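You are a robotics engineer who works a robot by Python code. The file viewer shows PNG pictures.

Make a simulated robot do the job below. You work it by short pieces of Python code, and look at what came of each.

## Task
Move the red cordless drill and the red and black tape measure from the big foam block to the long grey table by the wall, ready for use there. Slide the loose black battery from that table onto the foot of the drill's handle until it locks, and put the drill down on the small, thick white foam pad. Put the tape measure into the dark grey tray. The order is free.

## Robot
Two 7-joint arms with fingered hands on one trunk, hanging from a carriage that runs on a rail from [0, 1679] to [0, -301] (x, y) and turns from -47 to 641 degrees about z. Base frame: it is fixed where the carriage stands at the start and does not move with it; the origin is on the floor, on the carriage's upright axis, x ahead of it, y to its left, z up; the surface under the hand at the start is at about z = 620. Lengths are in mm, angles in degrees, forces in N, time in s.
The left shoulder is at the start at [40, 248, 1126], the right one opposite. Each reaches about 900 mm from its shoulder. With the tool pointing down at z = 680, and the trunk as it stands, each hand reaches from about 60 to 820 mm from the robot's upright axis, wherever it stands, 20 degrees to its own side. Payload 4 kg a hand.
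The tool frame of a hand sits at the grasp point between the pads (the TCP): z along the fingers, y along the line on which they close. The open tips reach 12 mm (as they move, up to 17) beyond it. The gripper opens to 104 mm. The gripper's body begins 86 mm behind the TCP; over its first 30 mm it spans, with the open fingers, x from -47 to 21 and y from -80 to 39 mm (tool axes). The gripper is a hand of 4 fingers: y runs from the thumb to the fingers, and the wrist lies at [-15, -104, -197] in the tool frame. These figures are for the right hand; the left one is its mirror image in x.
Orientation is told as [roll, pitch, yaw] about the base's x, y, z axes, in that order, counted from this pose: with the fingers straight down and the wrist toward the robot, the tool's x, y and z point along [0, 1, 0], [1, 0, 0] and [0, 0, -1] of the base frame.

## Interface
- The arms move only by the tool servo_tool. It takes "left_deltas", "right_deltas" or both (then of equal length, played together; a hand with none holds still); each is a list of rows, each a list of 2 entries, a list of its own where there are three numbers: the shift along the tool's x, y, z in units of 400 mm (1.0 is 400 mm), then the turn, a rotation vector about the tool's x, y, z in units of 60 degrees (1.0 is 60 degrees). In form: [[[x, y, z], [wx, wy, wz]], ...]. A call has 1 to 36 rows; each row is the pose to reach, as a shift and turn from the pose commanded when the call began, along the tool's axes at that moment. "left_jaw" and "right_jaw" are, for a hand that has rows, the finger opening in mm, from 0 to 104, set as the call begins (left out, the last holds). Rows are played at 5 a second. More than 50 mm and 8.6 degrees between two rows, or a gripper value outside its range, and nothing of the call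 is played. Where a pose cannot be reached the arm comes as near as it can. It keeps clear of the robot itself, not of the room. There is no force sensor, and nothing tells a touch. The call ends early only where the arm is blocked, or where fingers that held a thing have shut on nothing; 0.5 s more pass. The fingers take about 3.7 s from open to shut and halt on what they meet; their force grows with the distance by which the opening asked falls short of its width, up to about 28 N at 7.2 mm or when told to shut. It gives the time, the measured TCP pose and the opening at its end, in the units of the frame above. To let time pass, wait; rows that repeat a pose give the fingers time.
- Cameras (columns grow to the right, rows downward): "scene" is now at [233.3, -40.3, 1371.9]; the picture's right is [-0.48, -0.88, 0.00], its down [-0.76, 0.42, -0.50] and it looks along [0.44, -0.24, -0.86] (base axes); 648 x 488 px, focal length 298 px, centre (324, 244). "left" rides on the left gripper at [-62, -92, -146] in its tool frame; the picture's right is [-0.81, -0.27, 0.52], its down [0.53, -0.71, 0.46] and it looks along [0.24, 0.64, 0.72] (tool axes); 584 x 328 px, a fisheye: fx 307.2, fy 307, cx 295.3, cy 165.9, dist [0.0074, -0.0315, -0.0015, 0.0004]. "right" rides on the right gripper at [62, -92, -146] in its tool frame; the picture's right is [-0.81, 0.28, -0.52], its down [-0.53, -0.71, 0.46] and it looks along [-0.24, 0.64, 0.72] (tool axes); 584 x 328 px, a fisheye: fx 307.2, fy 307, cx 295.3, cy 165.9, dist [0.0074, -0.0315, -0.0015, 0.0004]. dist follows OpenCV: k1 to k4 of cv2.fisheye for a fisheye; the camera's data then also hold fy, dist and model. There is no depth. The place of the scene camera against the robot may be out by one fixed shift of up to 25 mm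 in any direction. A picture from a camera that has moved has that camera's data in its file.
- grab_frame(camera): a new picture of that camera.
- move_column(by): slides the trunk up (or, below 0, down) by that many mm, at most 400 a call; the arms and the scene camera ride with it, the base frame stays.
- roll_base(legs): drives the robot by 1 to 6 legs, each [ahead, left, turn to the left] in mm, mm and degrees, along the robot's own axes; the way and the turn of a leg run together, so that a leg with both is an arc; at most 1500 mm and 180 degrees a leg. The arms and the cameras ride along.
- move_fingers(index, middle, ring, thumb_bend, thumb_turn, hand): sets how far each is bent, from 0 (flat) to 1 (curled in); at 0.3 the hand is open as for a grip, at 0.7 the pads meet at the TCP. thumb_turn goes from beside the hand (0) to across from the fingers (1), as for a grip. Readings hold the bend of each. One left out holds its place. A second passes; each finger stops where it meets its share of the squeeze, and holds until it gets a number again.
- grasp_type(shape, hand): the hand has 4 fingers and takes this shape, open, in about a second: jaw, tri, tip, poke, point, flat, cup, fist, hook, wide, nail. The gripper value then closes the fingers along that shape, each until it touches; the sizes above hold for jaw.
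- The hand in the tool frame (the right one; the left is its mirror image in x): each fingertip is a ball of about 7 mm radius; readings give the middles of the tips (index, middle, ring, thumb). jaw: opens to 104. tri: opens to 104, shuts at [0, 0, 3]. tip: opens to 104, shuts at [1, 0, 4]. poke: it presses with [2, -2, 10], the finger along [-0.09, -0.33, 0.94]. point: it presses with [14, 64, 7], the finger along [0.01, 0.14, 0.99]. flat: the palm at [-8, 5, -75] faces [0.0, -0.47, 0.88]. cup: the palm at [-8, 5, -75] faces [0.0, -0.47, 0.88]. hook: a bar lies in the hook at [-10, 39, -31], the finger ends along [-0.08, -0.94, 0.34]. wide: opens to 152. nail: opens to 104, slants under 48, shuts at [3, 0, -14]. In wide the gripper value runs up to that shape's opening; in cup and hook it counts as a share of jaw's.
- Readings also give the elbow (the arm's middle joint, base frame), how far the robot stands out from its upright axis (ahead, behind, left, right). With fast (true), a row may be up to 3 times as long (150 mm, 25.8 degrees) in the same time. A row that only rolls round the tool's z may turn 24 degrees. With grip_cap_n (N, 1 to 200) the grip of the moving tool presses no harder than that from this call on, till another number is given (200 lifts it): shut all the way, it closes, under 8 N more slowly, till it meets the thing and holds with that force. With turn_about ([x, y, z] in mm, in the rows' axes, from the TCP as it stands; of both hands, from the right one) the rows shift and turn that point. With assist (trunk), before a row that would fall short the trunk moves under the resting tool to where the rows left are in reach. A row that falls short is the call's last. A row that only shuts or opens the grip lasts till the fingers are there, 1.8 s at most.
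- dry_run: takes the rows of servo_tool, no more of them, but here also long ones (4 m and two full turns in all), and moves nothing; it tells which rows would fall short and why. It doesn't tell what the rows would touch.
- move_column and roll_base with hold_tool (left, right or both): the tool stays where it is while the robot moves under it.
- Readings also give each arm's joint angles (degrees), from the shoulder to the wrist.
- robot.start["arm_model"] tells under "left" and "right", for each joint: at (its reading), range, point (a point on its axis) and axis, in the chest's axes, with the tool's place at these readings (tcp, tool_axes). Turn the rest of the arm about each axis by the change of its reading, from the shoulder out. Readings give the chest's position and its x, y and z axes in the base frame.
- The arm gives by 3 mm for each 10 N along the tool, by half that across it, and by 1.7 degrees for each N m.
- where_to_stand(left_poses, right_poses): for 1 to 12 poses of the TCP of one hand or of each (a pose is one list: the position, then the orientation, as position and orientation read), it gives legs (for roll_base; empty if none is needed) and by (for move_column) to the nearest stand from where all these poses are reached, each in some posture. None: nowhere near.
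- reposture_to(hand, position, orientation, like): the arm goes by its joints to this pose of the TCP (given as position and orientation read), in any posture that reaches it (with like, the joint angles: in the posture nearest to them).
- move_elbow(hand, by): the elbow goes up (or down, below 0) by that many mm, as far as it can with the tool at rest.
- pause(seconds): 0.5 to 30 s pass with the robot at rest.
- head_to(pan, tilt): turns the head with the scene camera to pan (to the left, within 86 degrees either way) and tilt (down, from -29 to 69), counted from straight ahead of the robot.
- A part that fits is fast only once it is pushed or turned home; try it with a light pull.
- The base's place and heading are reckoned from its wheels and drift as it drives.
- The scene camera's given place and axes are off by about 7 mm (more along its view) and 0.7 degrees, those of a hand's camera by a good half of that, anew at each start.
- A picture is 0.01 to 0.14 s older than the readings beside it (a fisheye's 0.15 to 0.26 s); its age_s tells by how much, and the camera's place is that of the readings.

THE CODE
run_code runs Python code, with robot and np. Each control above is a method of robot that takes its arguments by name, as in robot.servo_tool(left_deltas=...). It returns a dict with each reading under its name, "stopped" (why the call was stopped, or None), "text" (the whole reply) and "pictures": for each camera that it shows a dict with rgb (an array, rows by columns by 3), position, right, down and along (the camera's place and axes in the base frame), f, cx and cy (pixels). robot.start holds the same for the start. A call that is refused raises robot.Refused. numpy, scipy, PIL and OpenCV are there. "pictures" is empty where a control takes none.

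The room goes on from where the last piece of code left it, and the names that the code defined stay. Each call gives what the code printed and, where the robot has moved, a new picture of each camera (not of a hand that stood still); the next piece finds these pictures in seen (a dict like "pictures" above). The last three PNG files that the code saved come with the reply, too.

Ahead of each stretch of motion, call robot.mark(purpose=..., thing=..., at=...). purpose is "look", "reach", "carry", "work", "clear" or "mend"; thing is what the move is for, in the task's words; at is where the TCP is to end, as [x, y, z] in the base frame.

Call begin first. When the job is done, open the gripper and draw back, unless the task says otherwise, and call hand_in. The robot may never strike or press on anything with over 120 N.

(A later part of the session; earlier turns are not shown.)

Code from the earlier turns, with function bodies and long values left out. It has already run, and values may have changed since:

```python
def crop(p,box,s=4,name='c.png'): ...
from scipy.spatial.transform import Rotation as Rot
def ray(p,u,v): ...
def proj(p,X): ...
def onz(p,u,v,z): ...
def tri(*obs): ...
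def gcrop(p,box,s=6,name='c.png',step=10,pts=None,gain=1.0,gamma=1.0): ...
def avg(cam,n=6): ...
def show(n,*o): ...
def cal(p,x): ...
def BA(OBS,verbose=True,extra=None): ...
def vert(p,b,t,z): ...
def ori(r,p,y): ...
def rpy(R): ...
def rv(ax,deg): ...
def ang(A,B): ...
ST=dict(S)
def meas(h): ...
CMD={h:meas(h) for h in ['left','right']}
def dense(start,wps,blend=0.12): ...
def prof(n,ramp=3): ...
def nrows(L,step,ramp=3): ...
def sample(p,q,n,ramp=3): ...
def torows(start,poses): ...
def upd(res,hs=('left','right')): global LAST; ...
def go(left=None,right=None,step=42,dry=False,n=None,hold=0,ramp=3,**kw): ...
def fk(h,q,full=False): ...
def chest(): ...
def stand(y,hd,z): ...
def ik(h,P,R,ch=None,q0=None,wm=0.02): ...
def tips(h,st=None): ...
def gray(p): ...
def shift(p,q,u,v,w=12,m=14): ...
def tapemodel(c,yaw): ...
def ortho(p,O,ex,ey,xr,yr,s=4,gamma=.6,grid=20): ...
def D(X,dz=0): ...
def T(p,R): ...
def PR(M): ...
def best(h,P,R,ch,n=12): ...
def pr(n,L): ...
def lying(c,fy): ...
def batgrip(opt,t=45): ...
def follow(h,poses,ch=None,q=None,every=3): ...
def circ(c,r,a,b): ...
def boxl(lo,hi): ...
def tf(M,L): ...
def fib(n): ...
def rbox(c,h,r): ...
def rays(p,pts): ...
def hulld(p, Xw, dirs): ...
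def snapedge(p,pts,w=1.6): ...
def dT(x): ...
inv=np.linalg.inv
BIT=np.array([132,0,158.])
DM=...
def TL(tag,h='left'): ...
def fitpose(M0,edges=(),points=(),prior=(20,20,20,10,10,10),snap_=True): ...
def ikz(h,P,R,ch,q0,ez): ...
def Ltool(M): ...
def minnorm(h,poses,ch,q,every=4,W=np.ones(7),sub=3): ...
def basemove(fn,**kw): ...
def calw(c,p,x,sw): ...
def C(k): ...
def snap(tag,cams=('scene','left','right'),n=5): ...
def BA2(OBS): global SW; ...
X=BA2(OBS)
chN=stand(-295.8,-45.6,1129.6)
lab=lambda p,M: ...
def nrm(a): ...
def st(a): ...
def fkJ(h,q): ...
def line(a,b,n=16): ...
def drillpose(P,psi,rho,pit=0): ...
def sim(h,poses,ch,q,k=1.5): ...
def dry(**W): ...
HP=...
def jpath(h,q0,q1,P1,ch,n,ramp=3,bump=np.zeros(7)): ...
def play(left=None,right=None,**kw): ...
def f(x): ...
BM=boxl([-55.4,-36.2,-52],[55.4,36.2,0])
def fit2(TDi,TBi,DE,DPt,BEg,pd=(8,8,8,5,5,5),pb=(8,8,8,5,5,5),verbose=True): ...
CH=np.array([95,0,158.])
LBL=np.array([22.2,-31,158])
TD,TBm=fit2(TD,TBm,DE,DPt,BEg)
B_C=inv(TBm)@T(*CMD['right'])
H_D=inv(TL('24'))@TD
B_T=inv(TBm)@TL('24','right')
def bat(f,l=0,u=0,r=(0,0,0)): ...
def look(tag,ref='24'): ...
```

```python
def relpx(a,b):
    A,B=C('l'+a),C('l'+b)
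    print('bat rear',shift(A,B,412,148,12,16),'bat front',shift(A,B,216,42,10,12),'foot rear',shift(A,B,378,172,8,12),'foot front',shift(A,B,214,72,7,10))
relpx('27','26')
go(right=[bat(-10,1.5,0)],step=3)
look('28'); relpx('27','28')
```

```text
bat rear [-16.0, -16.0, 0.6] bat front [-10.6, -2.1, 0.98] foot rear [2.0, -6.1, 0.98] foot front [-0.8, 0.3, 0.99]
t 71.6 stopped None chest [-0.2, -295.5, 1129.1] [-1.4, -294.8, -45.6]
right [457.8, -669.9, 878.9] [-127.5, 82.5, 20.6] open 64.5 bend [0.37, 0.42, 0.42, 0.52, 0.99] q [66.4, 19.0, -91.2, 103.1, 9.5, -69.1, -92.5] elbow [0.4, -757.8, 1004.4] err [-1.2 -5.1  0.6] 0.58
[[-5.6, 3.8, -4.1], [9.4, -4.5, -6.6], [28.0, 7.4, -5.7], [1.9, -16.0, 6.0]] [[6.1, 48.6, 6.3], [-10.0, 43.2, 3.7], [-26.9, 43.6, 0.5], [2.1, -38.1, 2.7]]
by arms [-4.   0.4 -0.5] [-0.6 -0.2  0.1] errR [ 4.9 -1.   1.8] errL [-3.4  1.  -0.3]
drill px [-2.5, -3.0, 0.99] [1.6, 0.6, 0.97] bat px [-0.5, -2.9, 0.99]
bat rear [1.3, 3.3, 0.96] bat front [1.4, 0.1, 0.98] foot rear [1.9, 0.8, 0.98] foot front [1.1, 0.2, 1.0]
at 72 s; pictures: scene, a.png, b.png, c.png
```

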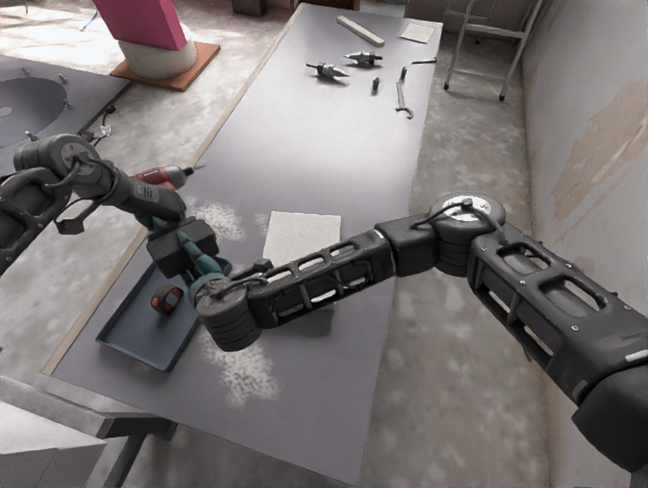

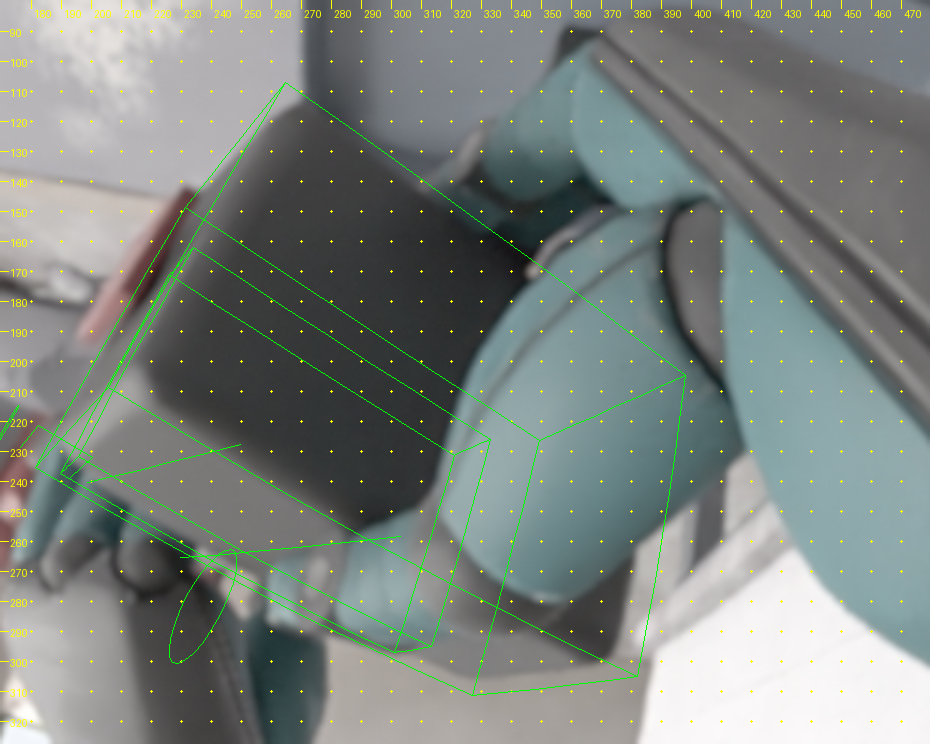

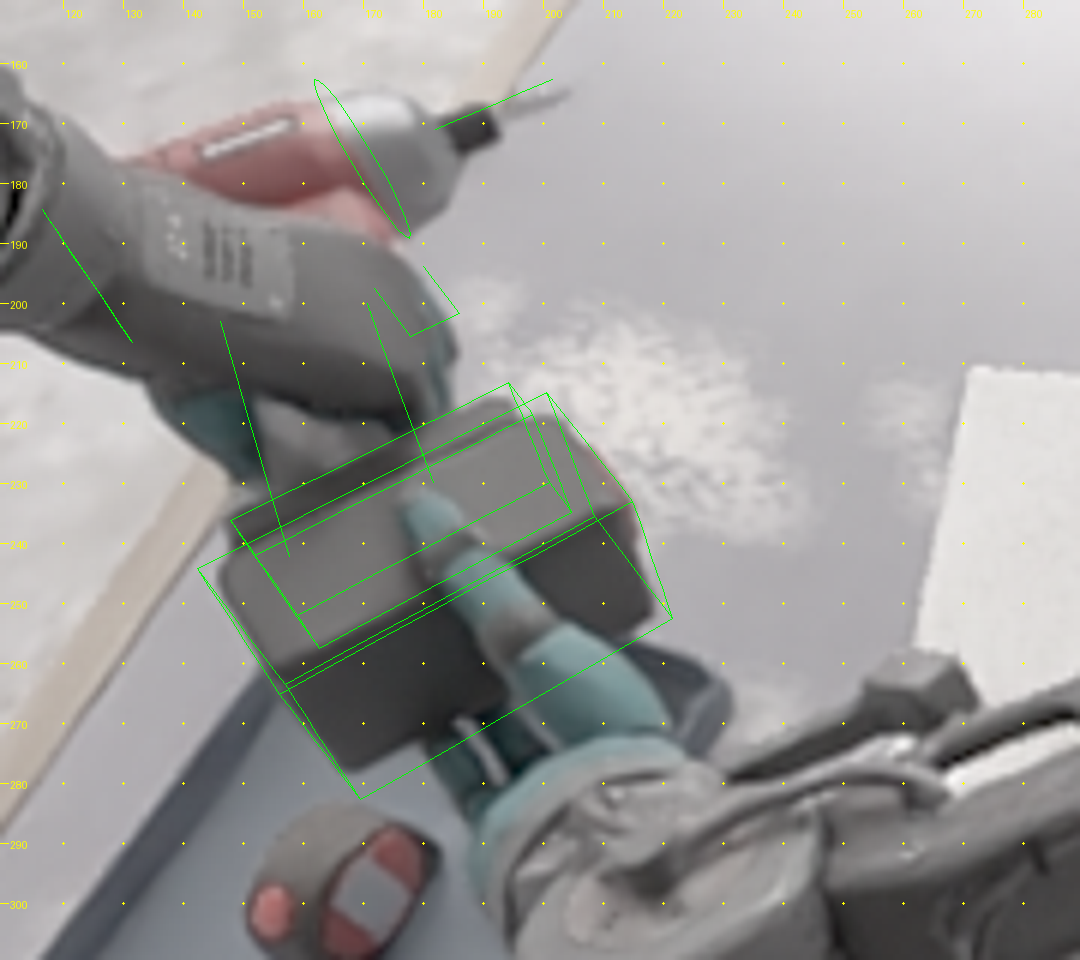

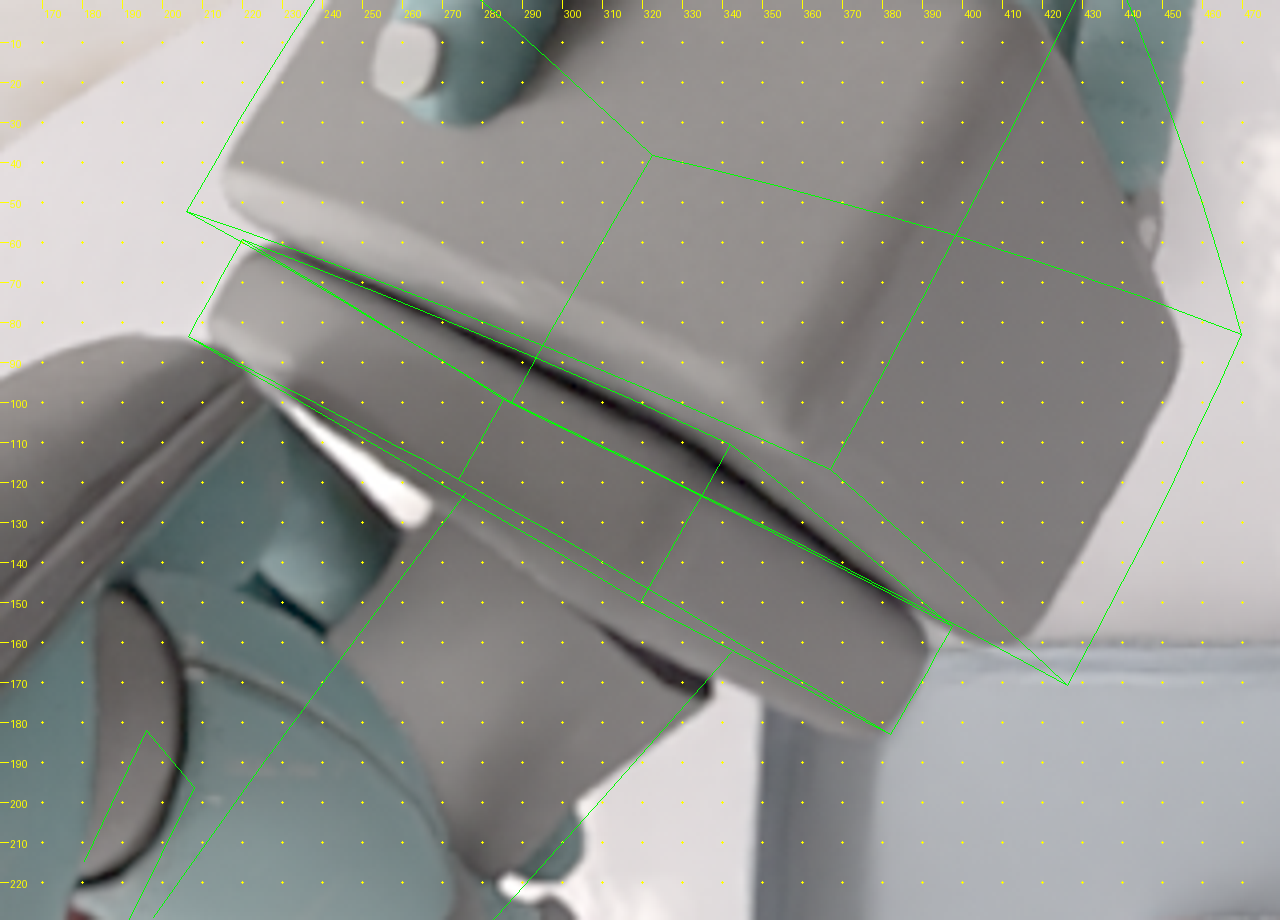

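```python
DE=[('l28',[(211,78),(216,67),(222,62),(392,164),(388,174),(382,183),(345,171),(362,179),(240,109),(260,121)]),
    ('s28',[(147,238),(148,241),(188,217),(192,215.5)])]
BEg=[('l28',[(240,3),(228,21),(218,36),(215,46),(219,54),(420,10),(432,35),(452,78),(454.5,88),(447,106),(435,127),(422,150),(410,160.5),(398,159)]),
     ('s28',[(145.5,246),(151,256),(158,267),(166,277.5),(175,274.5),(218,250),(217,241),(206,222),(200,218.5)]),
     ('r28',[(258,120),(246,134),(384,264),(380,285),(376,298),(355,303),(330,305)])]
DPt=[('s28',BIT,(205,164.7)),('s28',CH,(187.5,171)),('s28',LBL,(151,172.7))]
Md,Mb=fit2(TL('28')@H_D,TL('28','right')@inv(B_T),DE,DPt,BEg)
print('left tips in drill',tf(inv(Md),[tips('left')])[0], tf(inv(Md)@TL('28'),[[[29,35,-30],[29,25,-18]]]))
```

```text
dD [-3.7 -0.3 -0.4 -0.7  2.3  0.8] dB [ 2.8  0.9 -0.5 -1.2  3.7  0.3] cam [-0.7 -2.9 -0.1 -0.1  1.5 -0.1  0.9  0.2  0.2] 
res [-0.1  0.4 -0.  -0.7  0.8  0.3 -0.5  0.2  2.9 -0.9 -0.6  0.3  0.1 -0.2
 -0.5 -0.1  0.4  1.1 -1.  -0.1 -2.1 -0.4 -0.7  0.6  0.8  1.4 -0.7 -2.5
  0.1  0.1  0.  -0.2 -0.9 -0.9 -0.7 -0.6  0.2  0.2 -0.2 -0.2  0.2  0.5
 -0.7  0.4 -1.3  0.2  0.8 -0.2 -0.5  0.1]
battery in foot frame [ 2.6  1.7 -0.5] [-1.1  1.2 -0.4]
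left tips in drill [[ -4.9  31.7  55. ]
 [ -6.5  25.3  71.1]
 [ 11.6  24.5  83.7]
 [-20.8  37.2  71.4]] [array([[38.9,  4.7, 68.9],
       [29. , 14.9, 75.3]])]
at 72 s; pictures: none, as the robot has not moved
```

```python
robot.mark(purpose='work',thing='loose black battery',at=bat(11,1.5,0)[0].round().tolist())
go(right=[bat(11,1.5,0)],step=5)
look('29'); relpx('28','29')
```

```text
t 73.4 stopped None chest [-0.2, -295.5, 1129.1] [-1.4, -294.8, -45.6]
right [449.0, -680.6, 876.6] [-125.9, 82.2, 23.2] open 65.8 bend [0.36, 0.42, 0.42, 0.5, 1.0] q [66.4, 22.0, -91.2, 104.9, 9.6, -66.9, -92.9] elbow [-11.9, -766.4, 1002.4] err [1.2 1.8 0.7] 0.64
[[-5.4, 5.4, -4.0], [9.4, -4.5, -6.6], [27.8, 5.0, -5.5], [-1.3, -14.7, 5.2]] [[6.3, 48.4, 6.1], [-10.5, 43.5, 3.8], [-28.0, 43.5, 1.6], [-3.4, -37.8, 3.5]]
by arms [ 3.6  2.3 -0.6] [-0.8  0.1  0.5] errR [-2.2 -0.4  0. ] errL [ 1.1 -0.3 -2.2]
drill px [0.4, 2.2, 0.99] [-1.9, -1.2, 0.97] bat px [1.9, 6.6, 0.99]
bat rear [-3.7, -9.9, 0.96] bat front [-5.0, 1.0, 0.98] foot rear [0.0, -10.2, 0.96] foot front [-3.9, 1.1, 1.0]
at 73 s; pictures: scene, right, left, a.png, b.png, c.png
```

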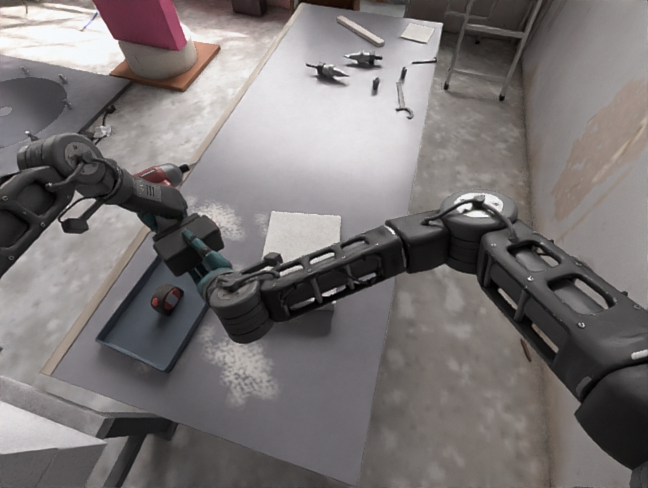

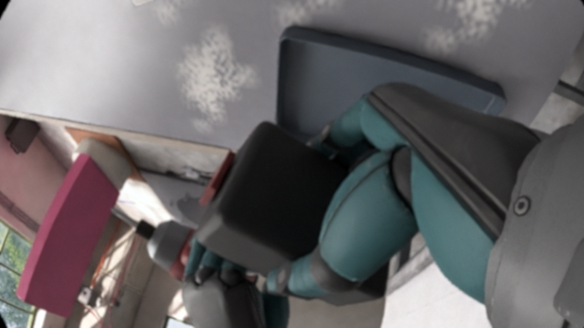

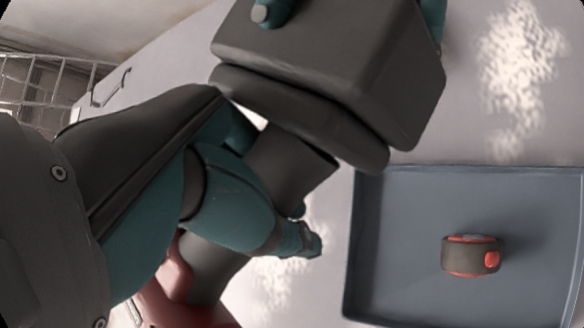

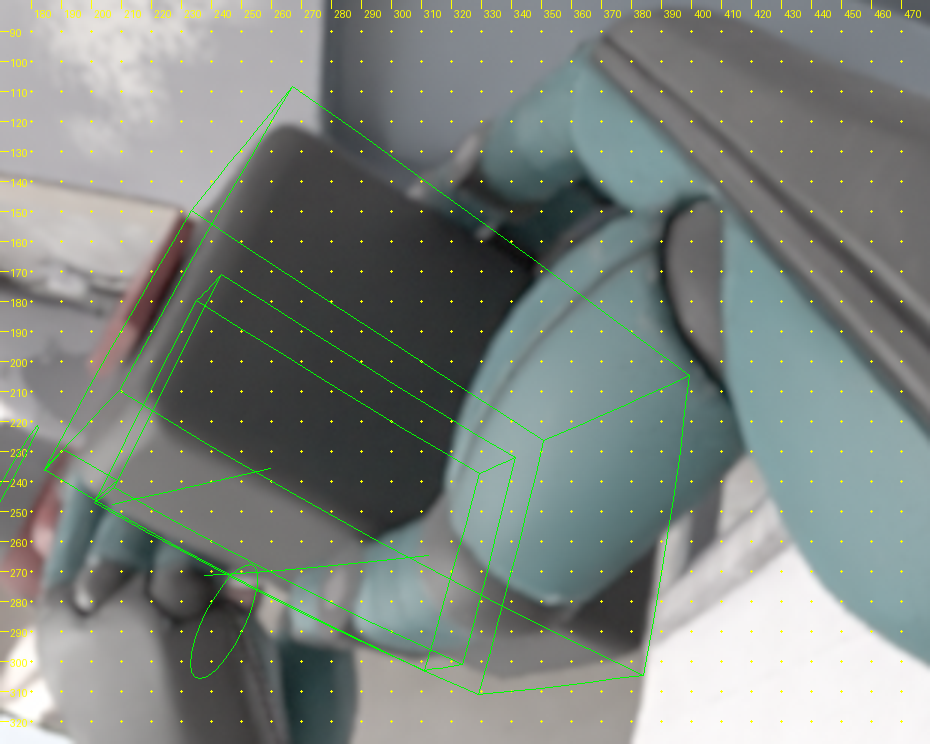

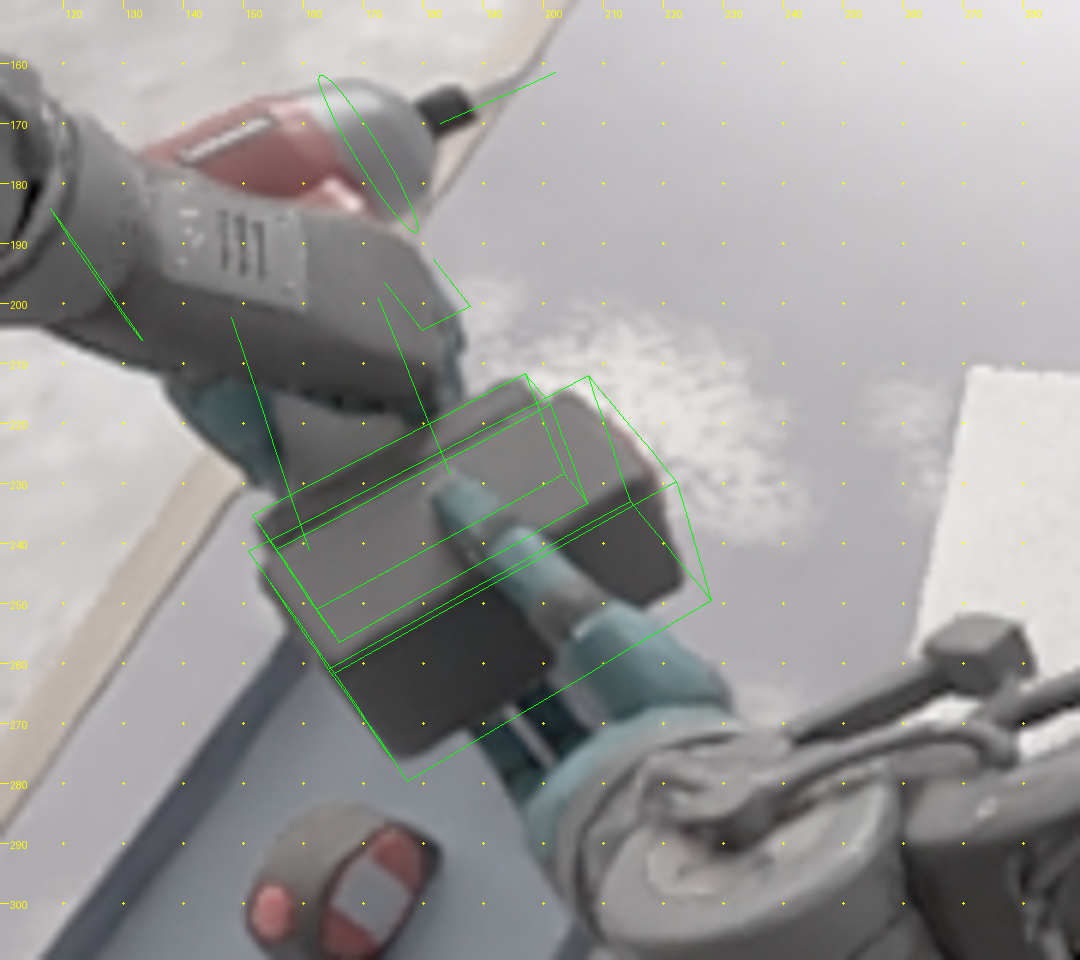

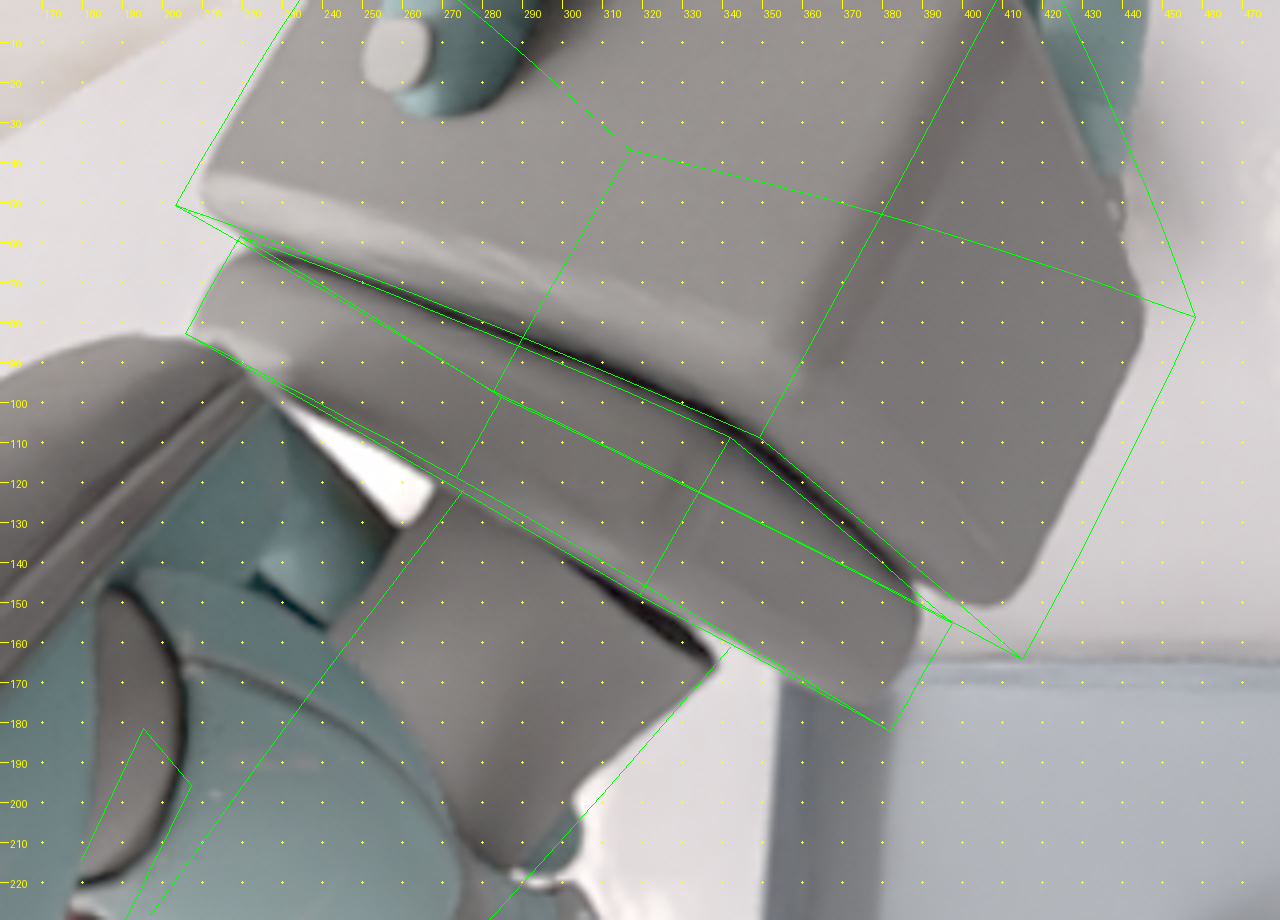

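```python
Pc=bat(10,-10,-150)
robot.mark(purpose='clear',thing='loose black battery',at=Pc[0].round().tolist())
go(right=[bat(2,1.5,0)],n=2,hold=3,right_jaw=100)
look('30'); relpx('29','30')
PADC=np.mean([X['pad%d'%i] for i in (1,2,3,4)],0); e1=X['pad3']-X['pad2']+X['pad4']-X['pad1']; e1[2]=0; L1=np.linalg.norm(e1)/4; e1/=np.linalg.norm(e1); e2=np.cross([0,0,1],e1); print(PADC,e1*100,L1,(X['pad1']-X['pad2'])@e2/2)
OUT=np.array([[-53,-46],[-46,-52],[52,-52],[58,-46],[62,-5],[-53,-5],[-40,133],[-40,183],[-20,190],[57,190],[85,180],[105,165],[132,158]],float)
for psi in (-168,-155,-145,-135,-125,-115):
    f2=np.array([np.cos(np.radians(psi)),np.sin(np.radians(psi)),0]); u2=np.cross([0,0,1],f2); W=OUT[:,:1]*f2+OUT[:,1:]*u2
    a,b=W@e1,W@e2; O=PADC-(a.max()+a.min())/2*e1-(b.max()+b.min())/2*e2; O[2]=678+36+14
    M=drillpose(O,psi,90); print(psi,O,'over',round(np.ptp(a)/2-130),round(np.ptp(b)/2-100),[(o_['q'].round().tolist(),o_['e']) for o_ in (ik('left',*Ltool(M),stand(-295.5,-45.6,z),wm=0.005) for z in (1129,1000))])
```

```text
t 74.9 stopped None chest [-0.1, -295.5, 1129.1] [-1.4, -294.8, -45.6]
right [454.3, -676.8, 877.6] [-129.2, 82.1, 19.6] open 96.8 bend [0.3, 0.31, 0.32, 0.35, 0.97] q [66.3, 20.7, -91.3, 104.0, 9.1, -67.7, -92.7] elbow [-7.4, -762.5, 998.5] err [ 1.7 -1.9  0.6] 0.28
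[[-5.4, 5.4, -4.0], [9.4, -4.5, -6.6], [27.7, 5.7, -6.0], [-0.7, -14.7, 5.9]] [[6.2, 59.4, 2.7], [-10.8, 57.4, 3.4], [-26.8, 57.3, 0.8], [0.3, -58.3, 2.4]]
by arms [ 0.9 -0.6  1.5] [-0.5 -0.2 -0. ] errR [ 0.7 -0.6  2.5] errL [-1.8  2.  -1.5]
drill px [-0.8, -0.2, 1.0] [0.2, 0.0, 0.99] bat px [2.2, -4.7, 0.99]
bat rear [1.4, 3.2, 0.95] bat front [2.4, 0.0, 0.99] foot rear [-0.9, 4.3, 0.92] foot front [2.2, -0.6, 0.99]
[ 293.9 -816.5  678. ] [ 20.8 -97.8   0. ] 129.38752957793102 99.31396353873377
-168 [ 318.2 -740.8  728. ] over -9 -7 [([70.0, -20.0, -97.0, 10.0, -63.0, 75.0, 53.0], 30.0), ([81.0, -21.0, -91.0, 10.0, -65.0, 87.0, 58.0], 6.1)]
-155 [ 286.  -748.2  728. ] over -1 -13 [([69.0, -21.0, -96.0, 10.0, -64.0, 70.0, 65.0], 13.7), ([80.0, -10.0, -88.0, 33.0, -70.0, 77.0, 81.0], 0.0)]
-145 [ 262.  -755.3  728. ] over 2 -10 [([67.0, -22.0, -84.0, 11.0, -78.0, 66.0, 76.0], 0.7), ([79.0, -6.0, -88.0, 45.0, -74.0, 70.0, 97.0], 0.0)]
-135 [ 250.7 -756.3  728. ] over 7 3 [([66.0, -9.0, -88.0, 37.0, -83.0, 58.0, 99.0], 0.0), ([79.0, -1.0, -88.0, 55.0, -79.0, 64.0, 113.0], 0.0)]
-125 [ 240.5 -758.5  728. ] over 8 14 [([67.0, -3.0, -91.0, 48.0, -88.0, 52.0, 117.0], 0.0), ([80.0, 3.0, -91.0, 63.0, -83.0, 59.0, 128.0], 0.0)]
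-115 [ 232.7 -762.8  728. ] over 5 22 [([74.0, -1.0, -105.0, 56.0, -82.0, 41.0, 135.0], 0.0), ([85.0, 4.0, -98.0, 69.0, -84.0, 51.0, 144.0], 0.0)]
at 75 s; pictures: scene, right, a.png, b.png, c.png
```

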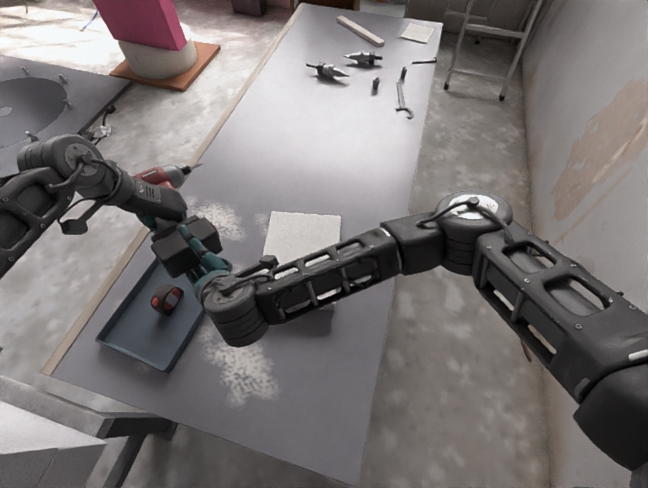

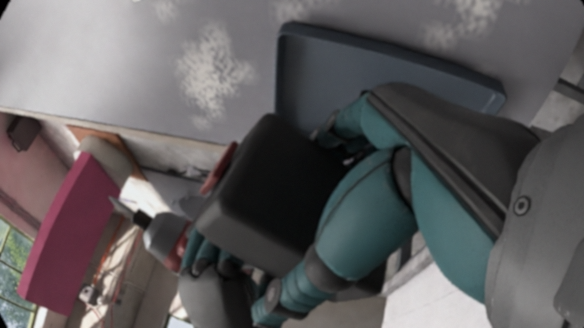

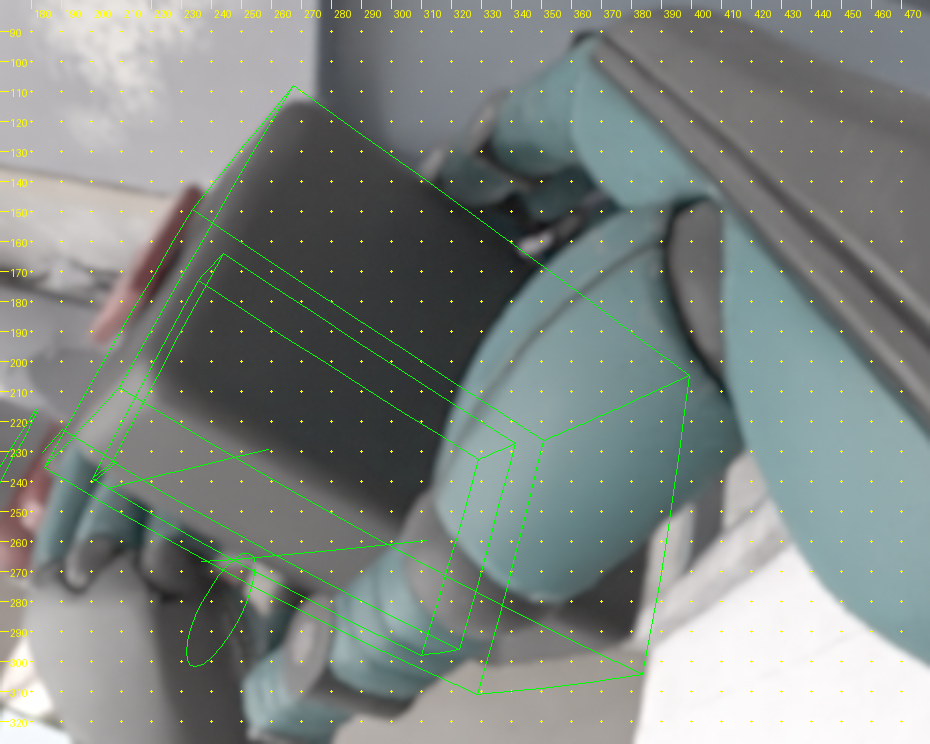

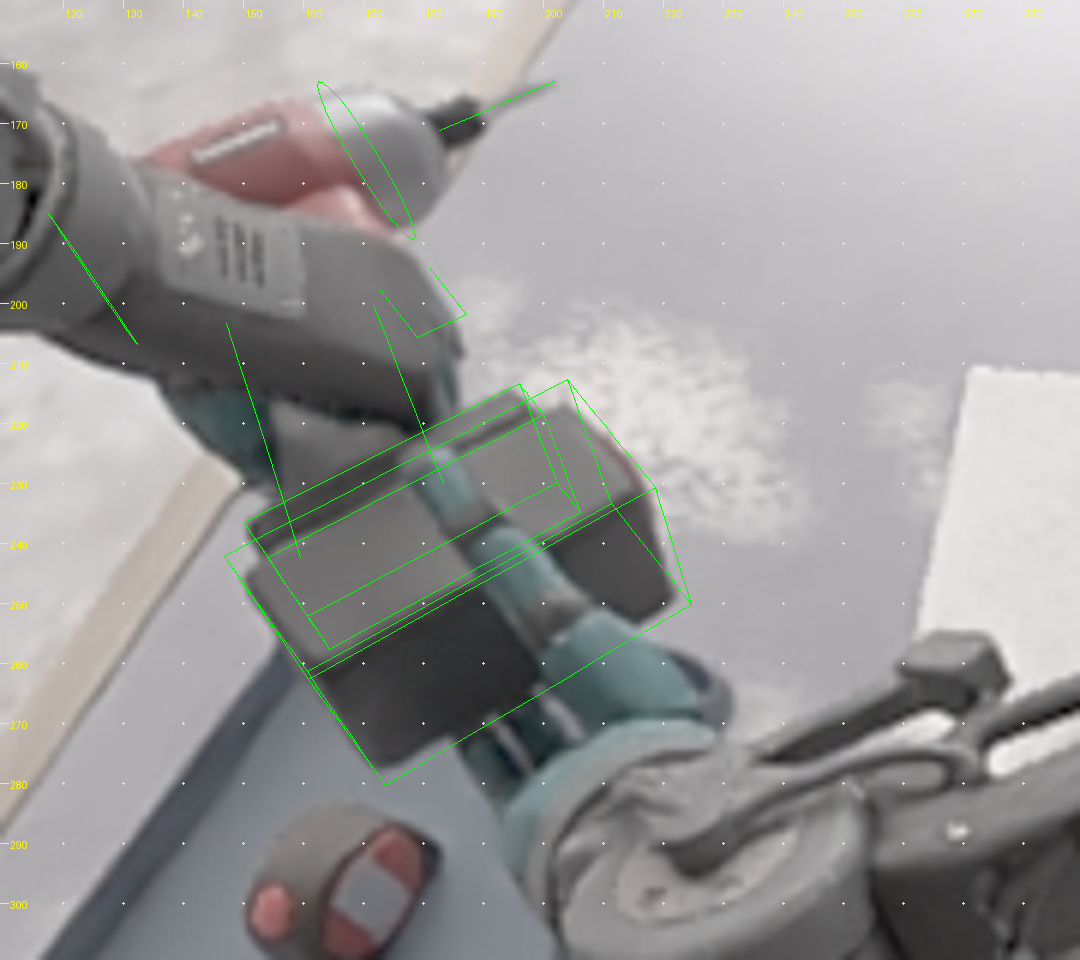

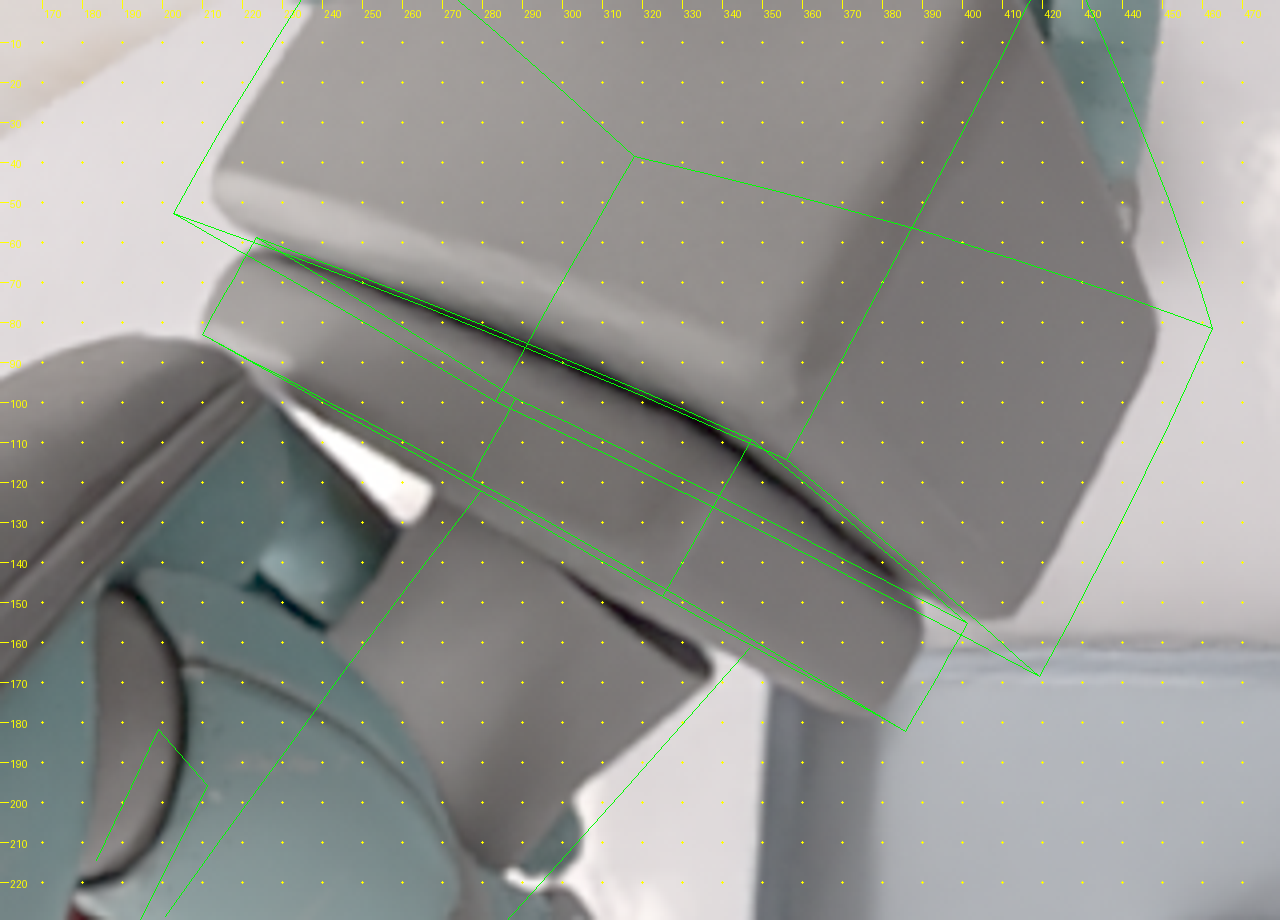

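```python
R1=bat(2,1.5,-62); R2=(np.array([20,-890,905.]),rv([0,0,1],-45)@R1[1])
n=24
d=dense(CMD['right'],[R1,R2]); RP=sample(d[0],d[1],20); RP+=[RP[-1]]*(n-20)
OP=np.array([279,-751,0.]); PSI=-152
MA=drillpose(OP+[0,0,880],PSI,90)
d=dense(CMD['left'],[Ltool(MA)]); LP=[CMD['left']]*8+sample(d[0],d[1],n-8)
a=sim('left',LP,chN,ST['left_joint angles']); b=sim('right',RP,chN,ST['right_joint angles'])
DBP=np.concatenate(DM+BM)
for i in range(0,n,2):
    W=tf(T(*LP[i])@H_D,[DBP])[0]; Hh=np.concatenate([tf(T(*RP[i]),[HP])[0],np.linspace(b[i][2],b[i][3],6)])
    print(i,np.linalg.norm(W[:,None]-Hh[None],axis=2).min().round(),np.linalg.norm(np.linspace(a[i][2],a[i][3],8)[:,None]-Hh[None],axis=2).min().round(),a[i][0].round(),b[i][0].round(),b[i][2].round())
dry(left=LP,right=RP)
```

```text
0 34.0 152.0 [  90.   17. -102.   51.  -65.   65.  103.] [ 66.  21. -92. 106.   8. -69. -92.] [ -12. -764. 1000.]
2 39.0 176.0 [  89.   17. -101.   51.  -65.   65.  103.] [ 64.  24. -93. 114.   5. -74. -90.] [ -30. -769.  994.]
4 53.0 210.0 [  89.   17. -101.   51.  -65.   66.  103.] [ 63.  30. -94. 121.   3. -80. -87.] [ -62. -781.  993.]
6 65.0 252.0 [  89.   17. -101.   51.  -65.   66.  103.] [ 62.  37. -93. 128.   2. -84. -84.] [-102. -793.  999.]
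8 96.0 295.0 [  89.   16. -101.   51.  -65.   66.  103.] [ 61.  45. -93. 133.   1. -86. -82.] [-144. -800. 1008.]
10 124.0 322.0 [  89.   15. -101.   52.  -65.   66.  102.] [ 61.  53. -93. 138.   1. -88. -79.] [-189. -803. 1021.]
12 152.0 344.0 [  89.   12. -100.   52.  -64.   67.  100.] [ 60.  62. -92. 141.   0. -88. -77.] [-234. -799. 1038.]
14 184.0 368.0 [ 88.   9. -99.  52. -64.  67.  98.] [ 60.  71. -92. 143.   1. -86. -74.] [-279. -789. 1060.]
16 205.0 392.0 [ 87.   6. -98.  50. -63.  68.  96.] [ 60.  80. -91. 145.   2. -83. -72.] [-321. -772. 1084.]
18 217.0 404.0 [ 86.   2. -97.  48. -63.  70.  93.] [ 60.  86. -91. 145.   3. -80. -70.] [-348. -755. 1103.]
20 196.0 381.0 [ 86.  -3. -96.  44. -62.  71.  90.] [ 60.  87. -91. 144.   4. -80. -70.] [-352. -752. 1106.]
22 175.0 357.0 [ 85.  -7. -95.  40. -62.  73.  87.] [ 60.  87. -91. 144.   4. -80. -70.] [-352. -752. 1106.]
right hand would fall short: row 17, 18 (row 17: joint 4 at its end (1 is at the shoulder); short by 11.0 mm and 1.0 degrees; the last pose is in reach with the trunk moved by 50.0 mm; with assist the robot looks for a place from which the rows are in reach)
at 75 s; pictures: scene
```

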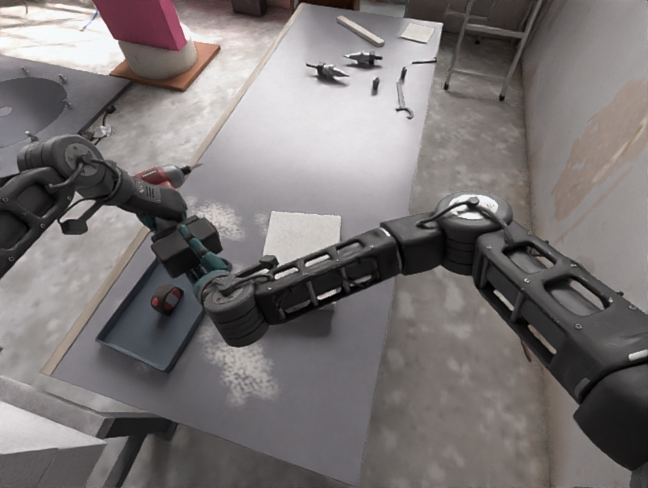

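```python
R2=(np.array([20,-930,850.]),rv([0,0,1],-35)@R1[1])
d=dense(CMD['right'],[R1,R2]); RP=sample(d[0],d[1],20); RP+=[RP[-1]]*(n-20)
b=sim('right',RP,chN,ST['right_joint angles']); print(max(x[0][3] for x in b))
dm=[]
for i in range(n):
    W=tf(T(*LP[i])@H_D,[DBP])[0]; Hh=np.concatenate([tf(T(*RP[i]),[HP])[0],np.linspace(b[i][2],b[i][3],6)]); dm.append(np.linalg.norm(W[:,None]-Hh[None],axis=2).min().round())
print(np.array(dm))
robot.mark(purpose='carry',thing='red cordless drill',at=Ltool(drillpose(OP+[0,0,728],PSI,90))[0].round().tolist())
if min(dm[4:])>45 and play(left=LP,right=RP) and not LAST['stopped']:
    res=basemove(robot.move_column,by=-105)
    s31,l31,r31=snap('31'); print(ST['left_fingertips'],shift(C('l30'),l31,185,280,18,20))
    Md=TL('31')@H_D; PADL=[np.linspace(X['pad%d'%i],X['pad%d'%(i%4+1)],10) for i in (1,2,3,4)]
    gcrop(s31,(180,150,400,350),5,'a.png',gamma=.7,pts=tf(Md,DM+BM)+PADL)
    gcrop(l31,(0,0,584,328),2,'b.png',gamma=.6,pts=tf(Md,DM+BM)+PADL,step=0)
    gcrop(r31,(0,0,584,328),2,'c.png',gamma=.6,pts=tf(Md,DM+BM)+PADL,step=0)
```

```text
137.13973290402495
[ 34.  32.  39.  50.  55.  61.  69.  86. 106. 123. 138. 153. 170. 188.
 206. 222. 236. 248. 251. 242. 223. 205. 192. 187.]
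t 80.7 stopped None chest [0.2, -295.3, 1129.9] [-1.4, -294.8, -45.6]
left [316.3, -800.4, 844.0] [9.6, 9.0, -176.2] open 7.7 bend [0.73, 0.76, 0.72, 0.7, 1.0] q [85.0, -8.0, -95.7, 39.0, -60.9, 73.1, 86.5] elbow [374.5, -431.4, 1099.3] err [ 1.1  1.4 -1.6] 0.22
right [21.3, -932.3, 850.7] [-128.1, 82.1, -14.4] open 94.0 bend [0.33, 0.31, 0.32, 0.35, 0.97] q [53.4, 90.3, -92.0, 133.7, -6.6, -57.8, -68.8] elbow [-363.9, -738.2, 1109.5] err [ 1.3 -2.3  0.7] 0.26
t 82.7 stopped None chest [-1.4, -296.3, 1024.4] [-1.4, -294.8, -45.6]
t 82.7 stopped None chest [-1.4, -296.3, 1024.4] [-1.4, -294.8, -45.6]
left [316.1, -802.1, 742.3] [9.7, 9.0, -176.2] open 7.7 bend [0.73, 0.76, 0.72, 0.7, 1.0] q [85.4, -8.1, -96.2, 38.9, -60.2, 73.1, 86.4] elbow [372.6, -428.9, 995.7] err [0. 0. 0.] 0.0
right [21.2, -931.0, 747.1] [-128.4, 82.1, -14.7] open 94.0 bend [0.33, 0.31, 0.32, 0.35, 0.97] q [37.3, 90.4, -75.8, 133.9, -6.3, -57.9, -68.9] elbow [-362.8, -743.5, 1006.2] err [0. 0. 0.] 0.0
[[-5.4, 5.4, -4.0], [9.4, -4.5, -6.6], [27.7, 5.7, -6.0], [-0.7, -14.7, 5.9]] [2.2, 6.0, 0.91]
at 84 s; pictures: scene, right, left, a.png, b.png, c.png
```

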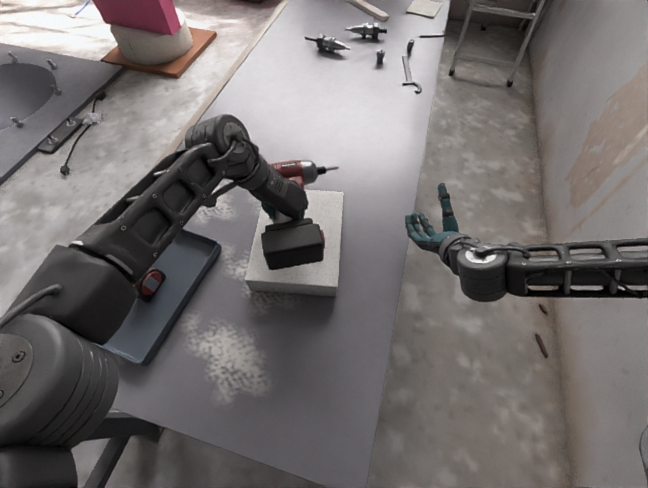

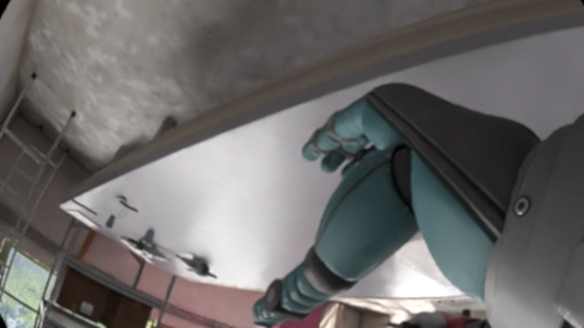

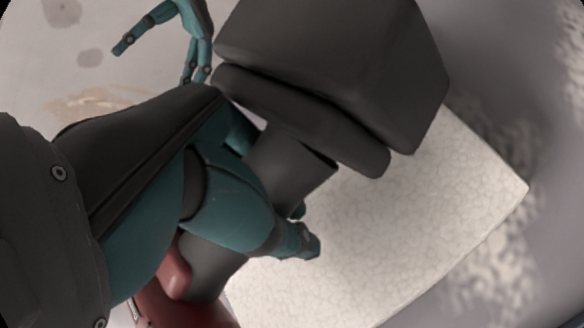

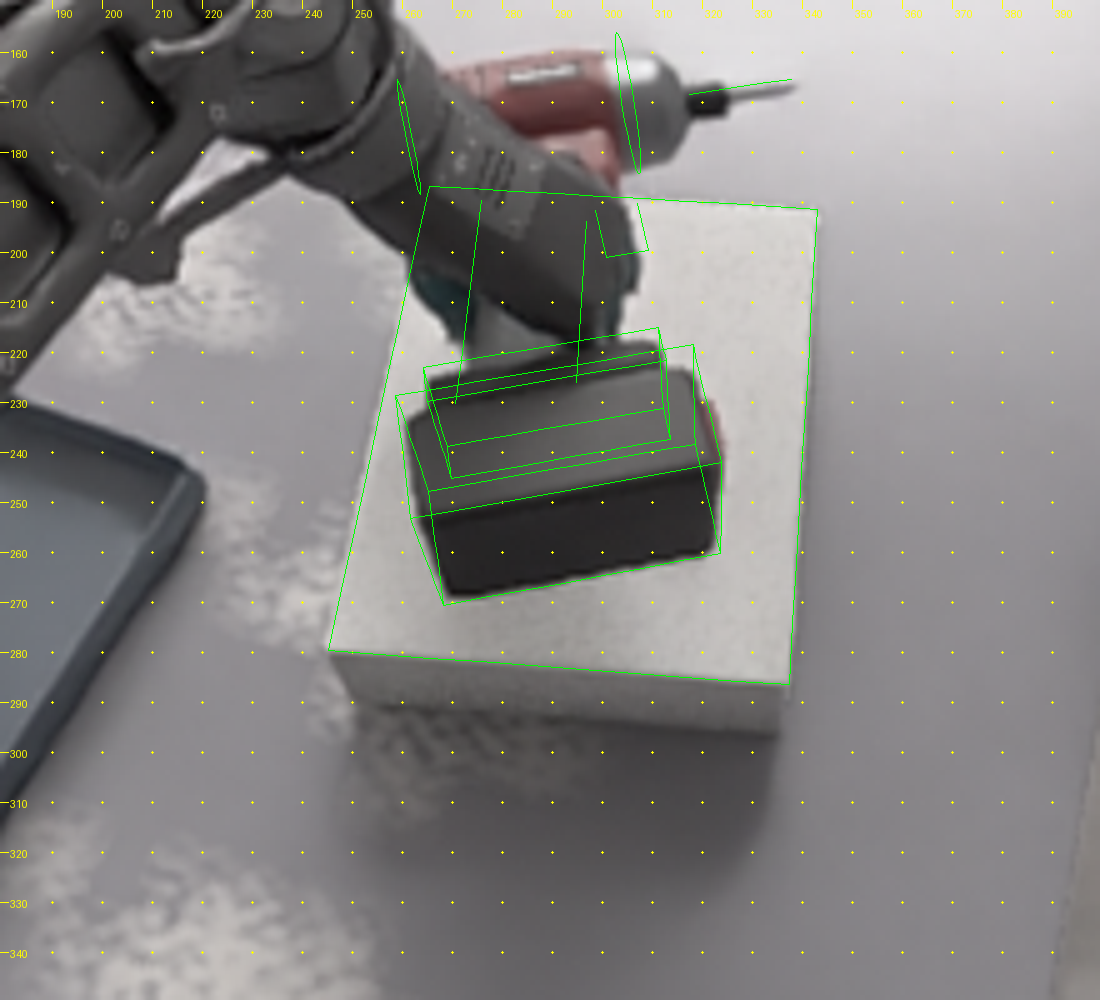

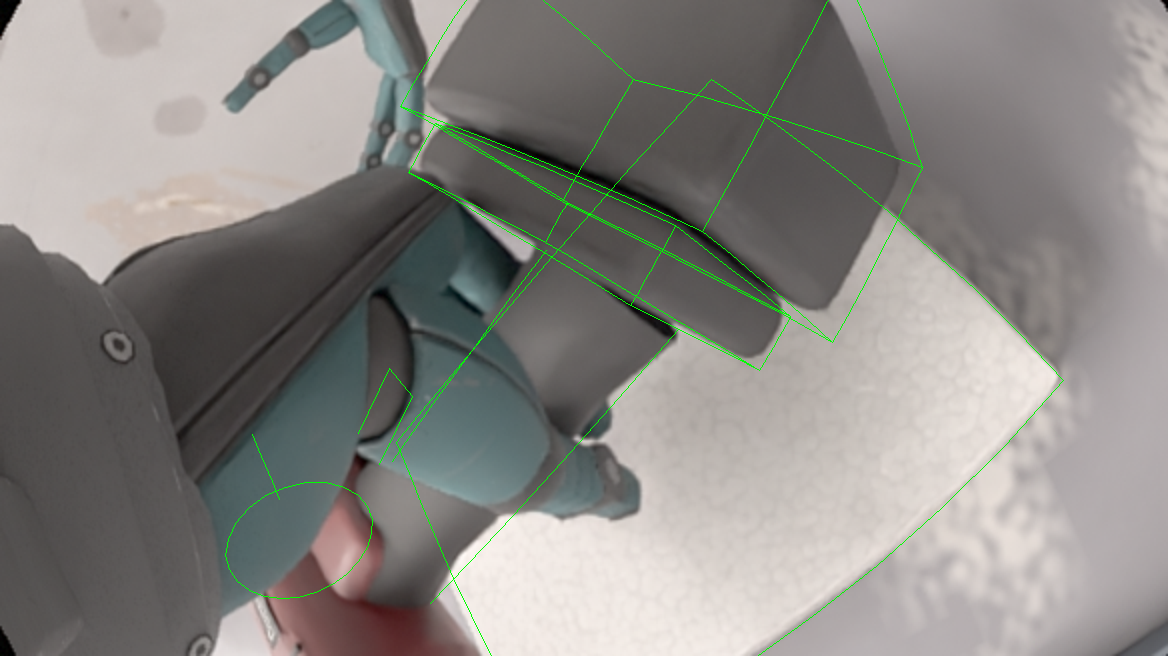

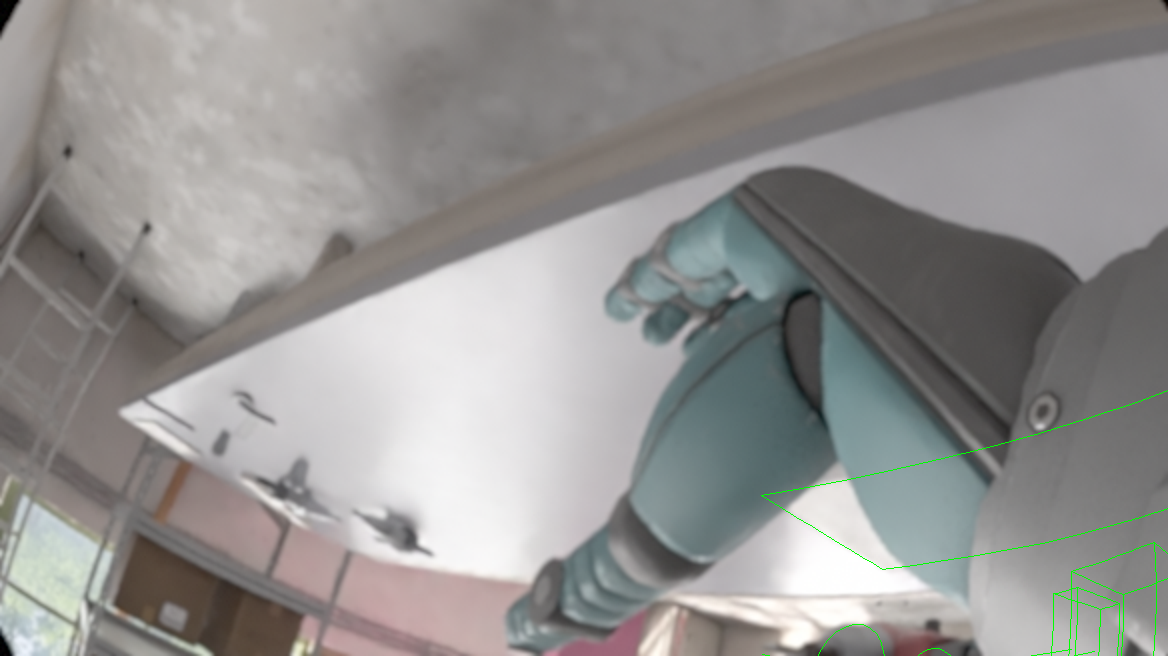

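```python
print(Md[:3,3],[round(t[2]-7-CMD['left'][0][2],1) for t in tips('left')])
go(left=[(np.array([315.5,-803,689.5]),CMD['left'][1])],step=14)
s32,l32=snap('32',('scene','left')); print(ST['left_fingertips'])
Md=TL('32')@H_D
gcrop(s32,(210,160,380,320),6,'a.png',gamma=.7,pts=PADL)
gcrop(l32,(100,0,584,328),2,'b.png',gamma=.7,pts=PADL,step=0)
```

```text
[ 279.7 -751.4  776.7] [np.float64(-4.8), np.float64(1.7), np.float64(2.6), np.float64(-10.6)]
t 87.7 stopped None chest [-1.4, -296.4, 1024.5] [-1.4, -294.8, -45.6]
left [315.5, -801.7, 689.2] [9.7, 9.1, -176.2] open 8.1 bend [0.73, 0.76, 0.72, 0.7, 1.0] q [80.3, -10.9, -97.5, 32.9, -61.4, 70.8, 82.1] elbow [354.3, -433.7, 965.3] err [ 0.   1.3 -0.3] 0.1
[[-5.4, 5.4, -4.0], [9.4, -4.5, -6.6], [27.7, 5.7, -6.0], [-0.6, -15.1, 5.8]]
at 89 s; pictures: scene, left, a.png, b.png
```

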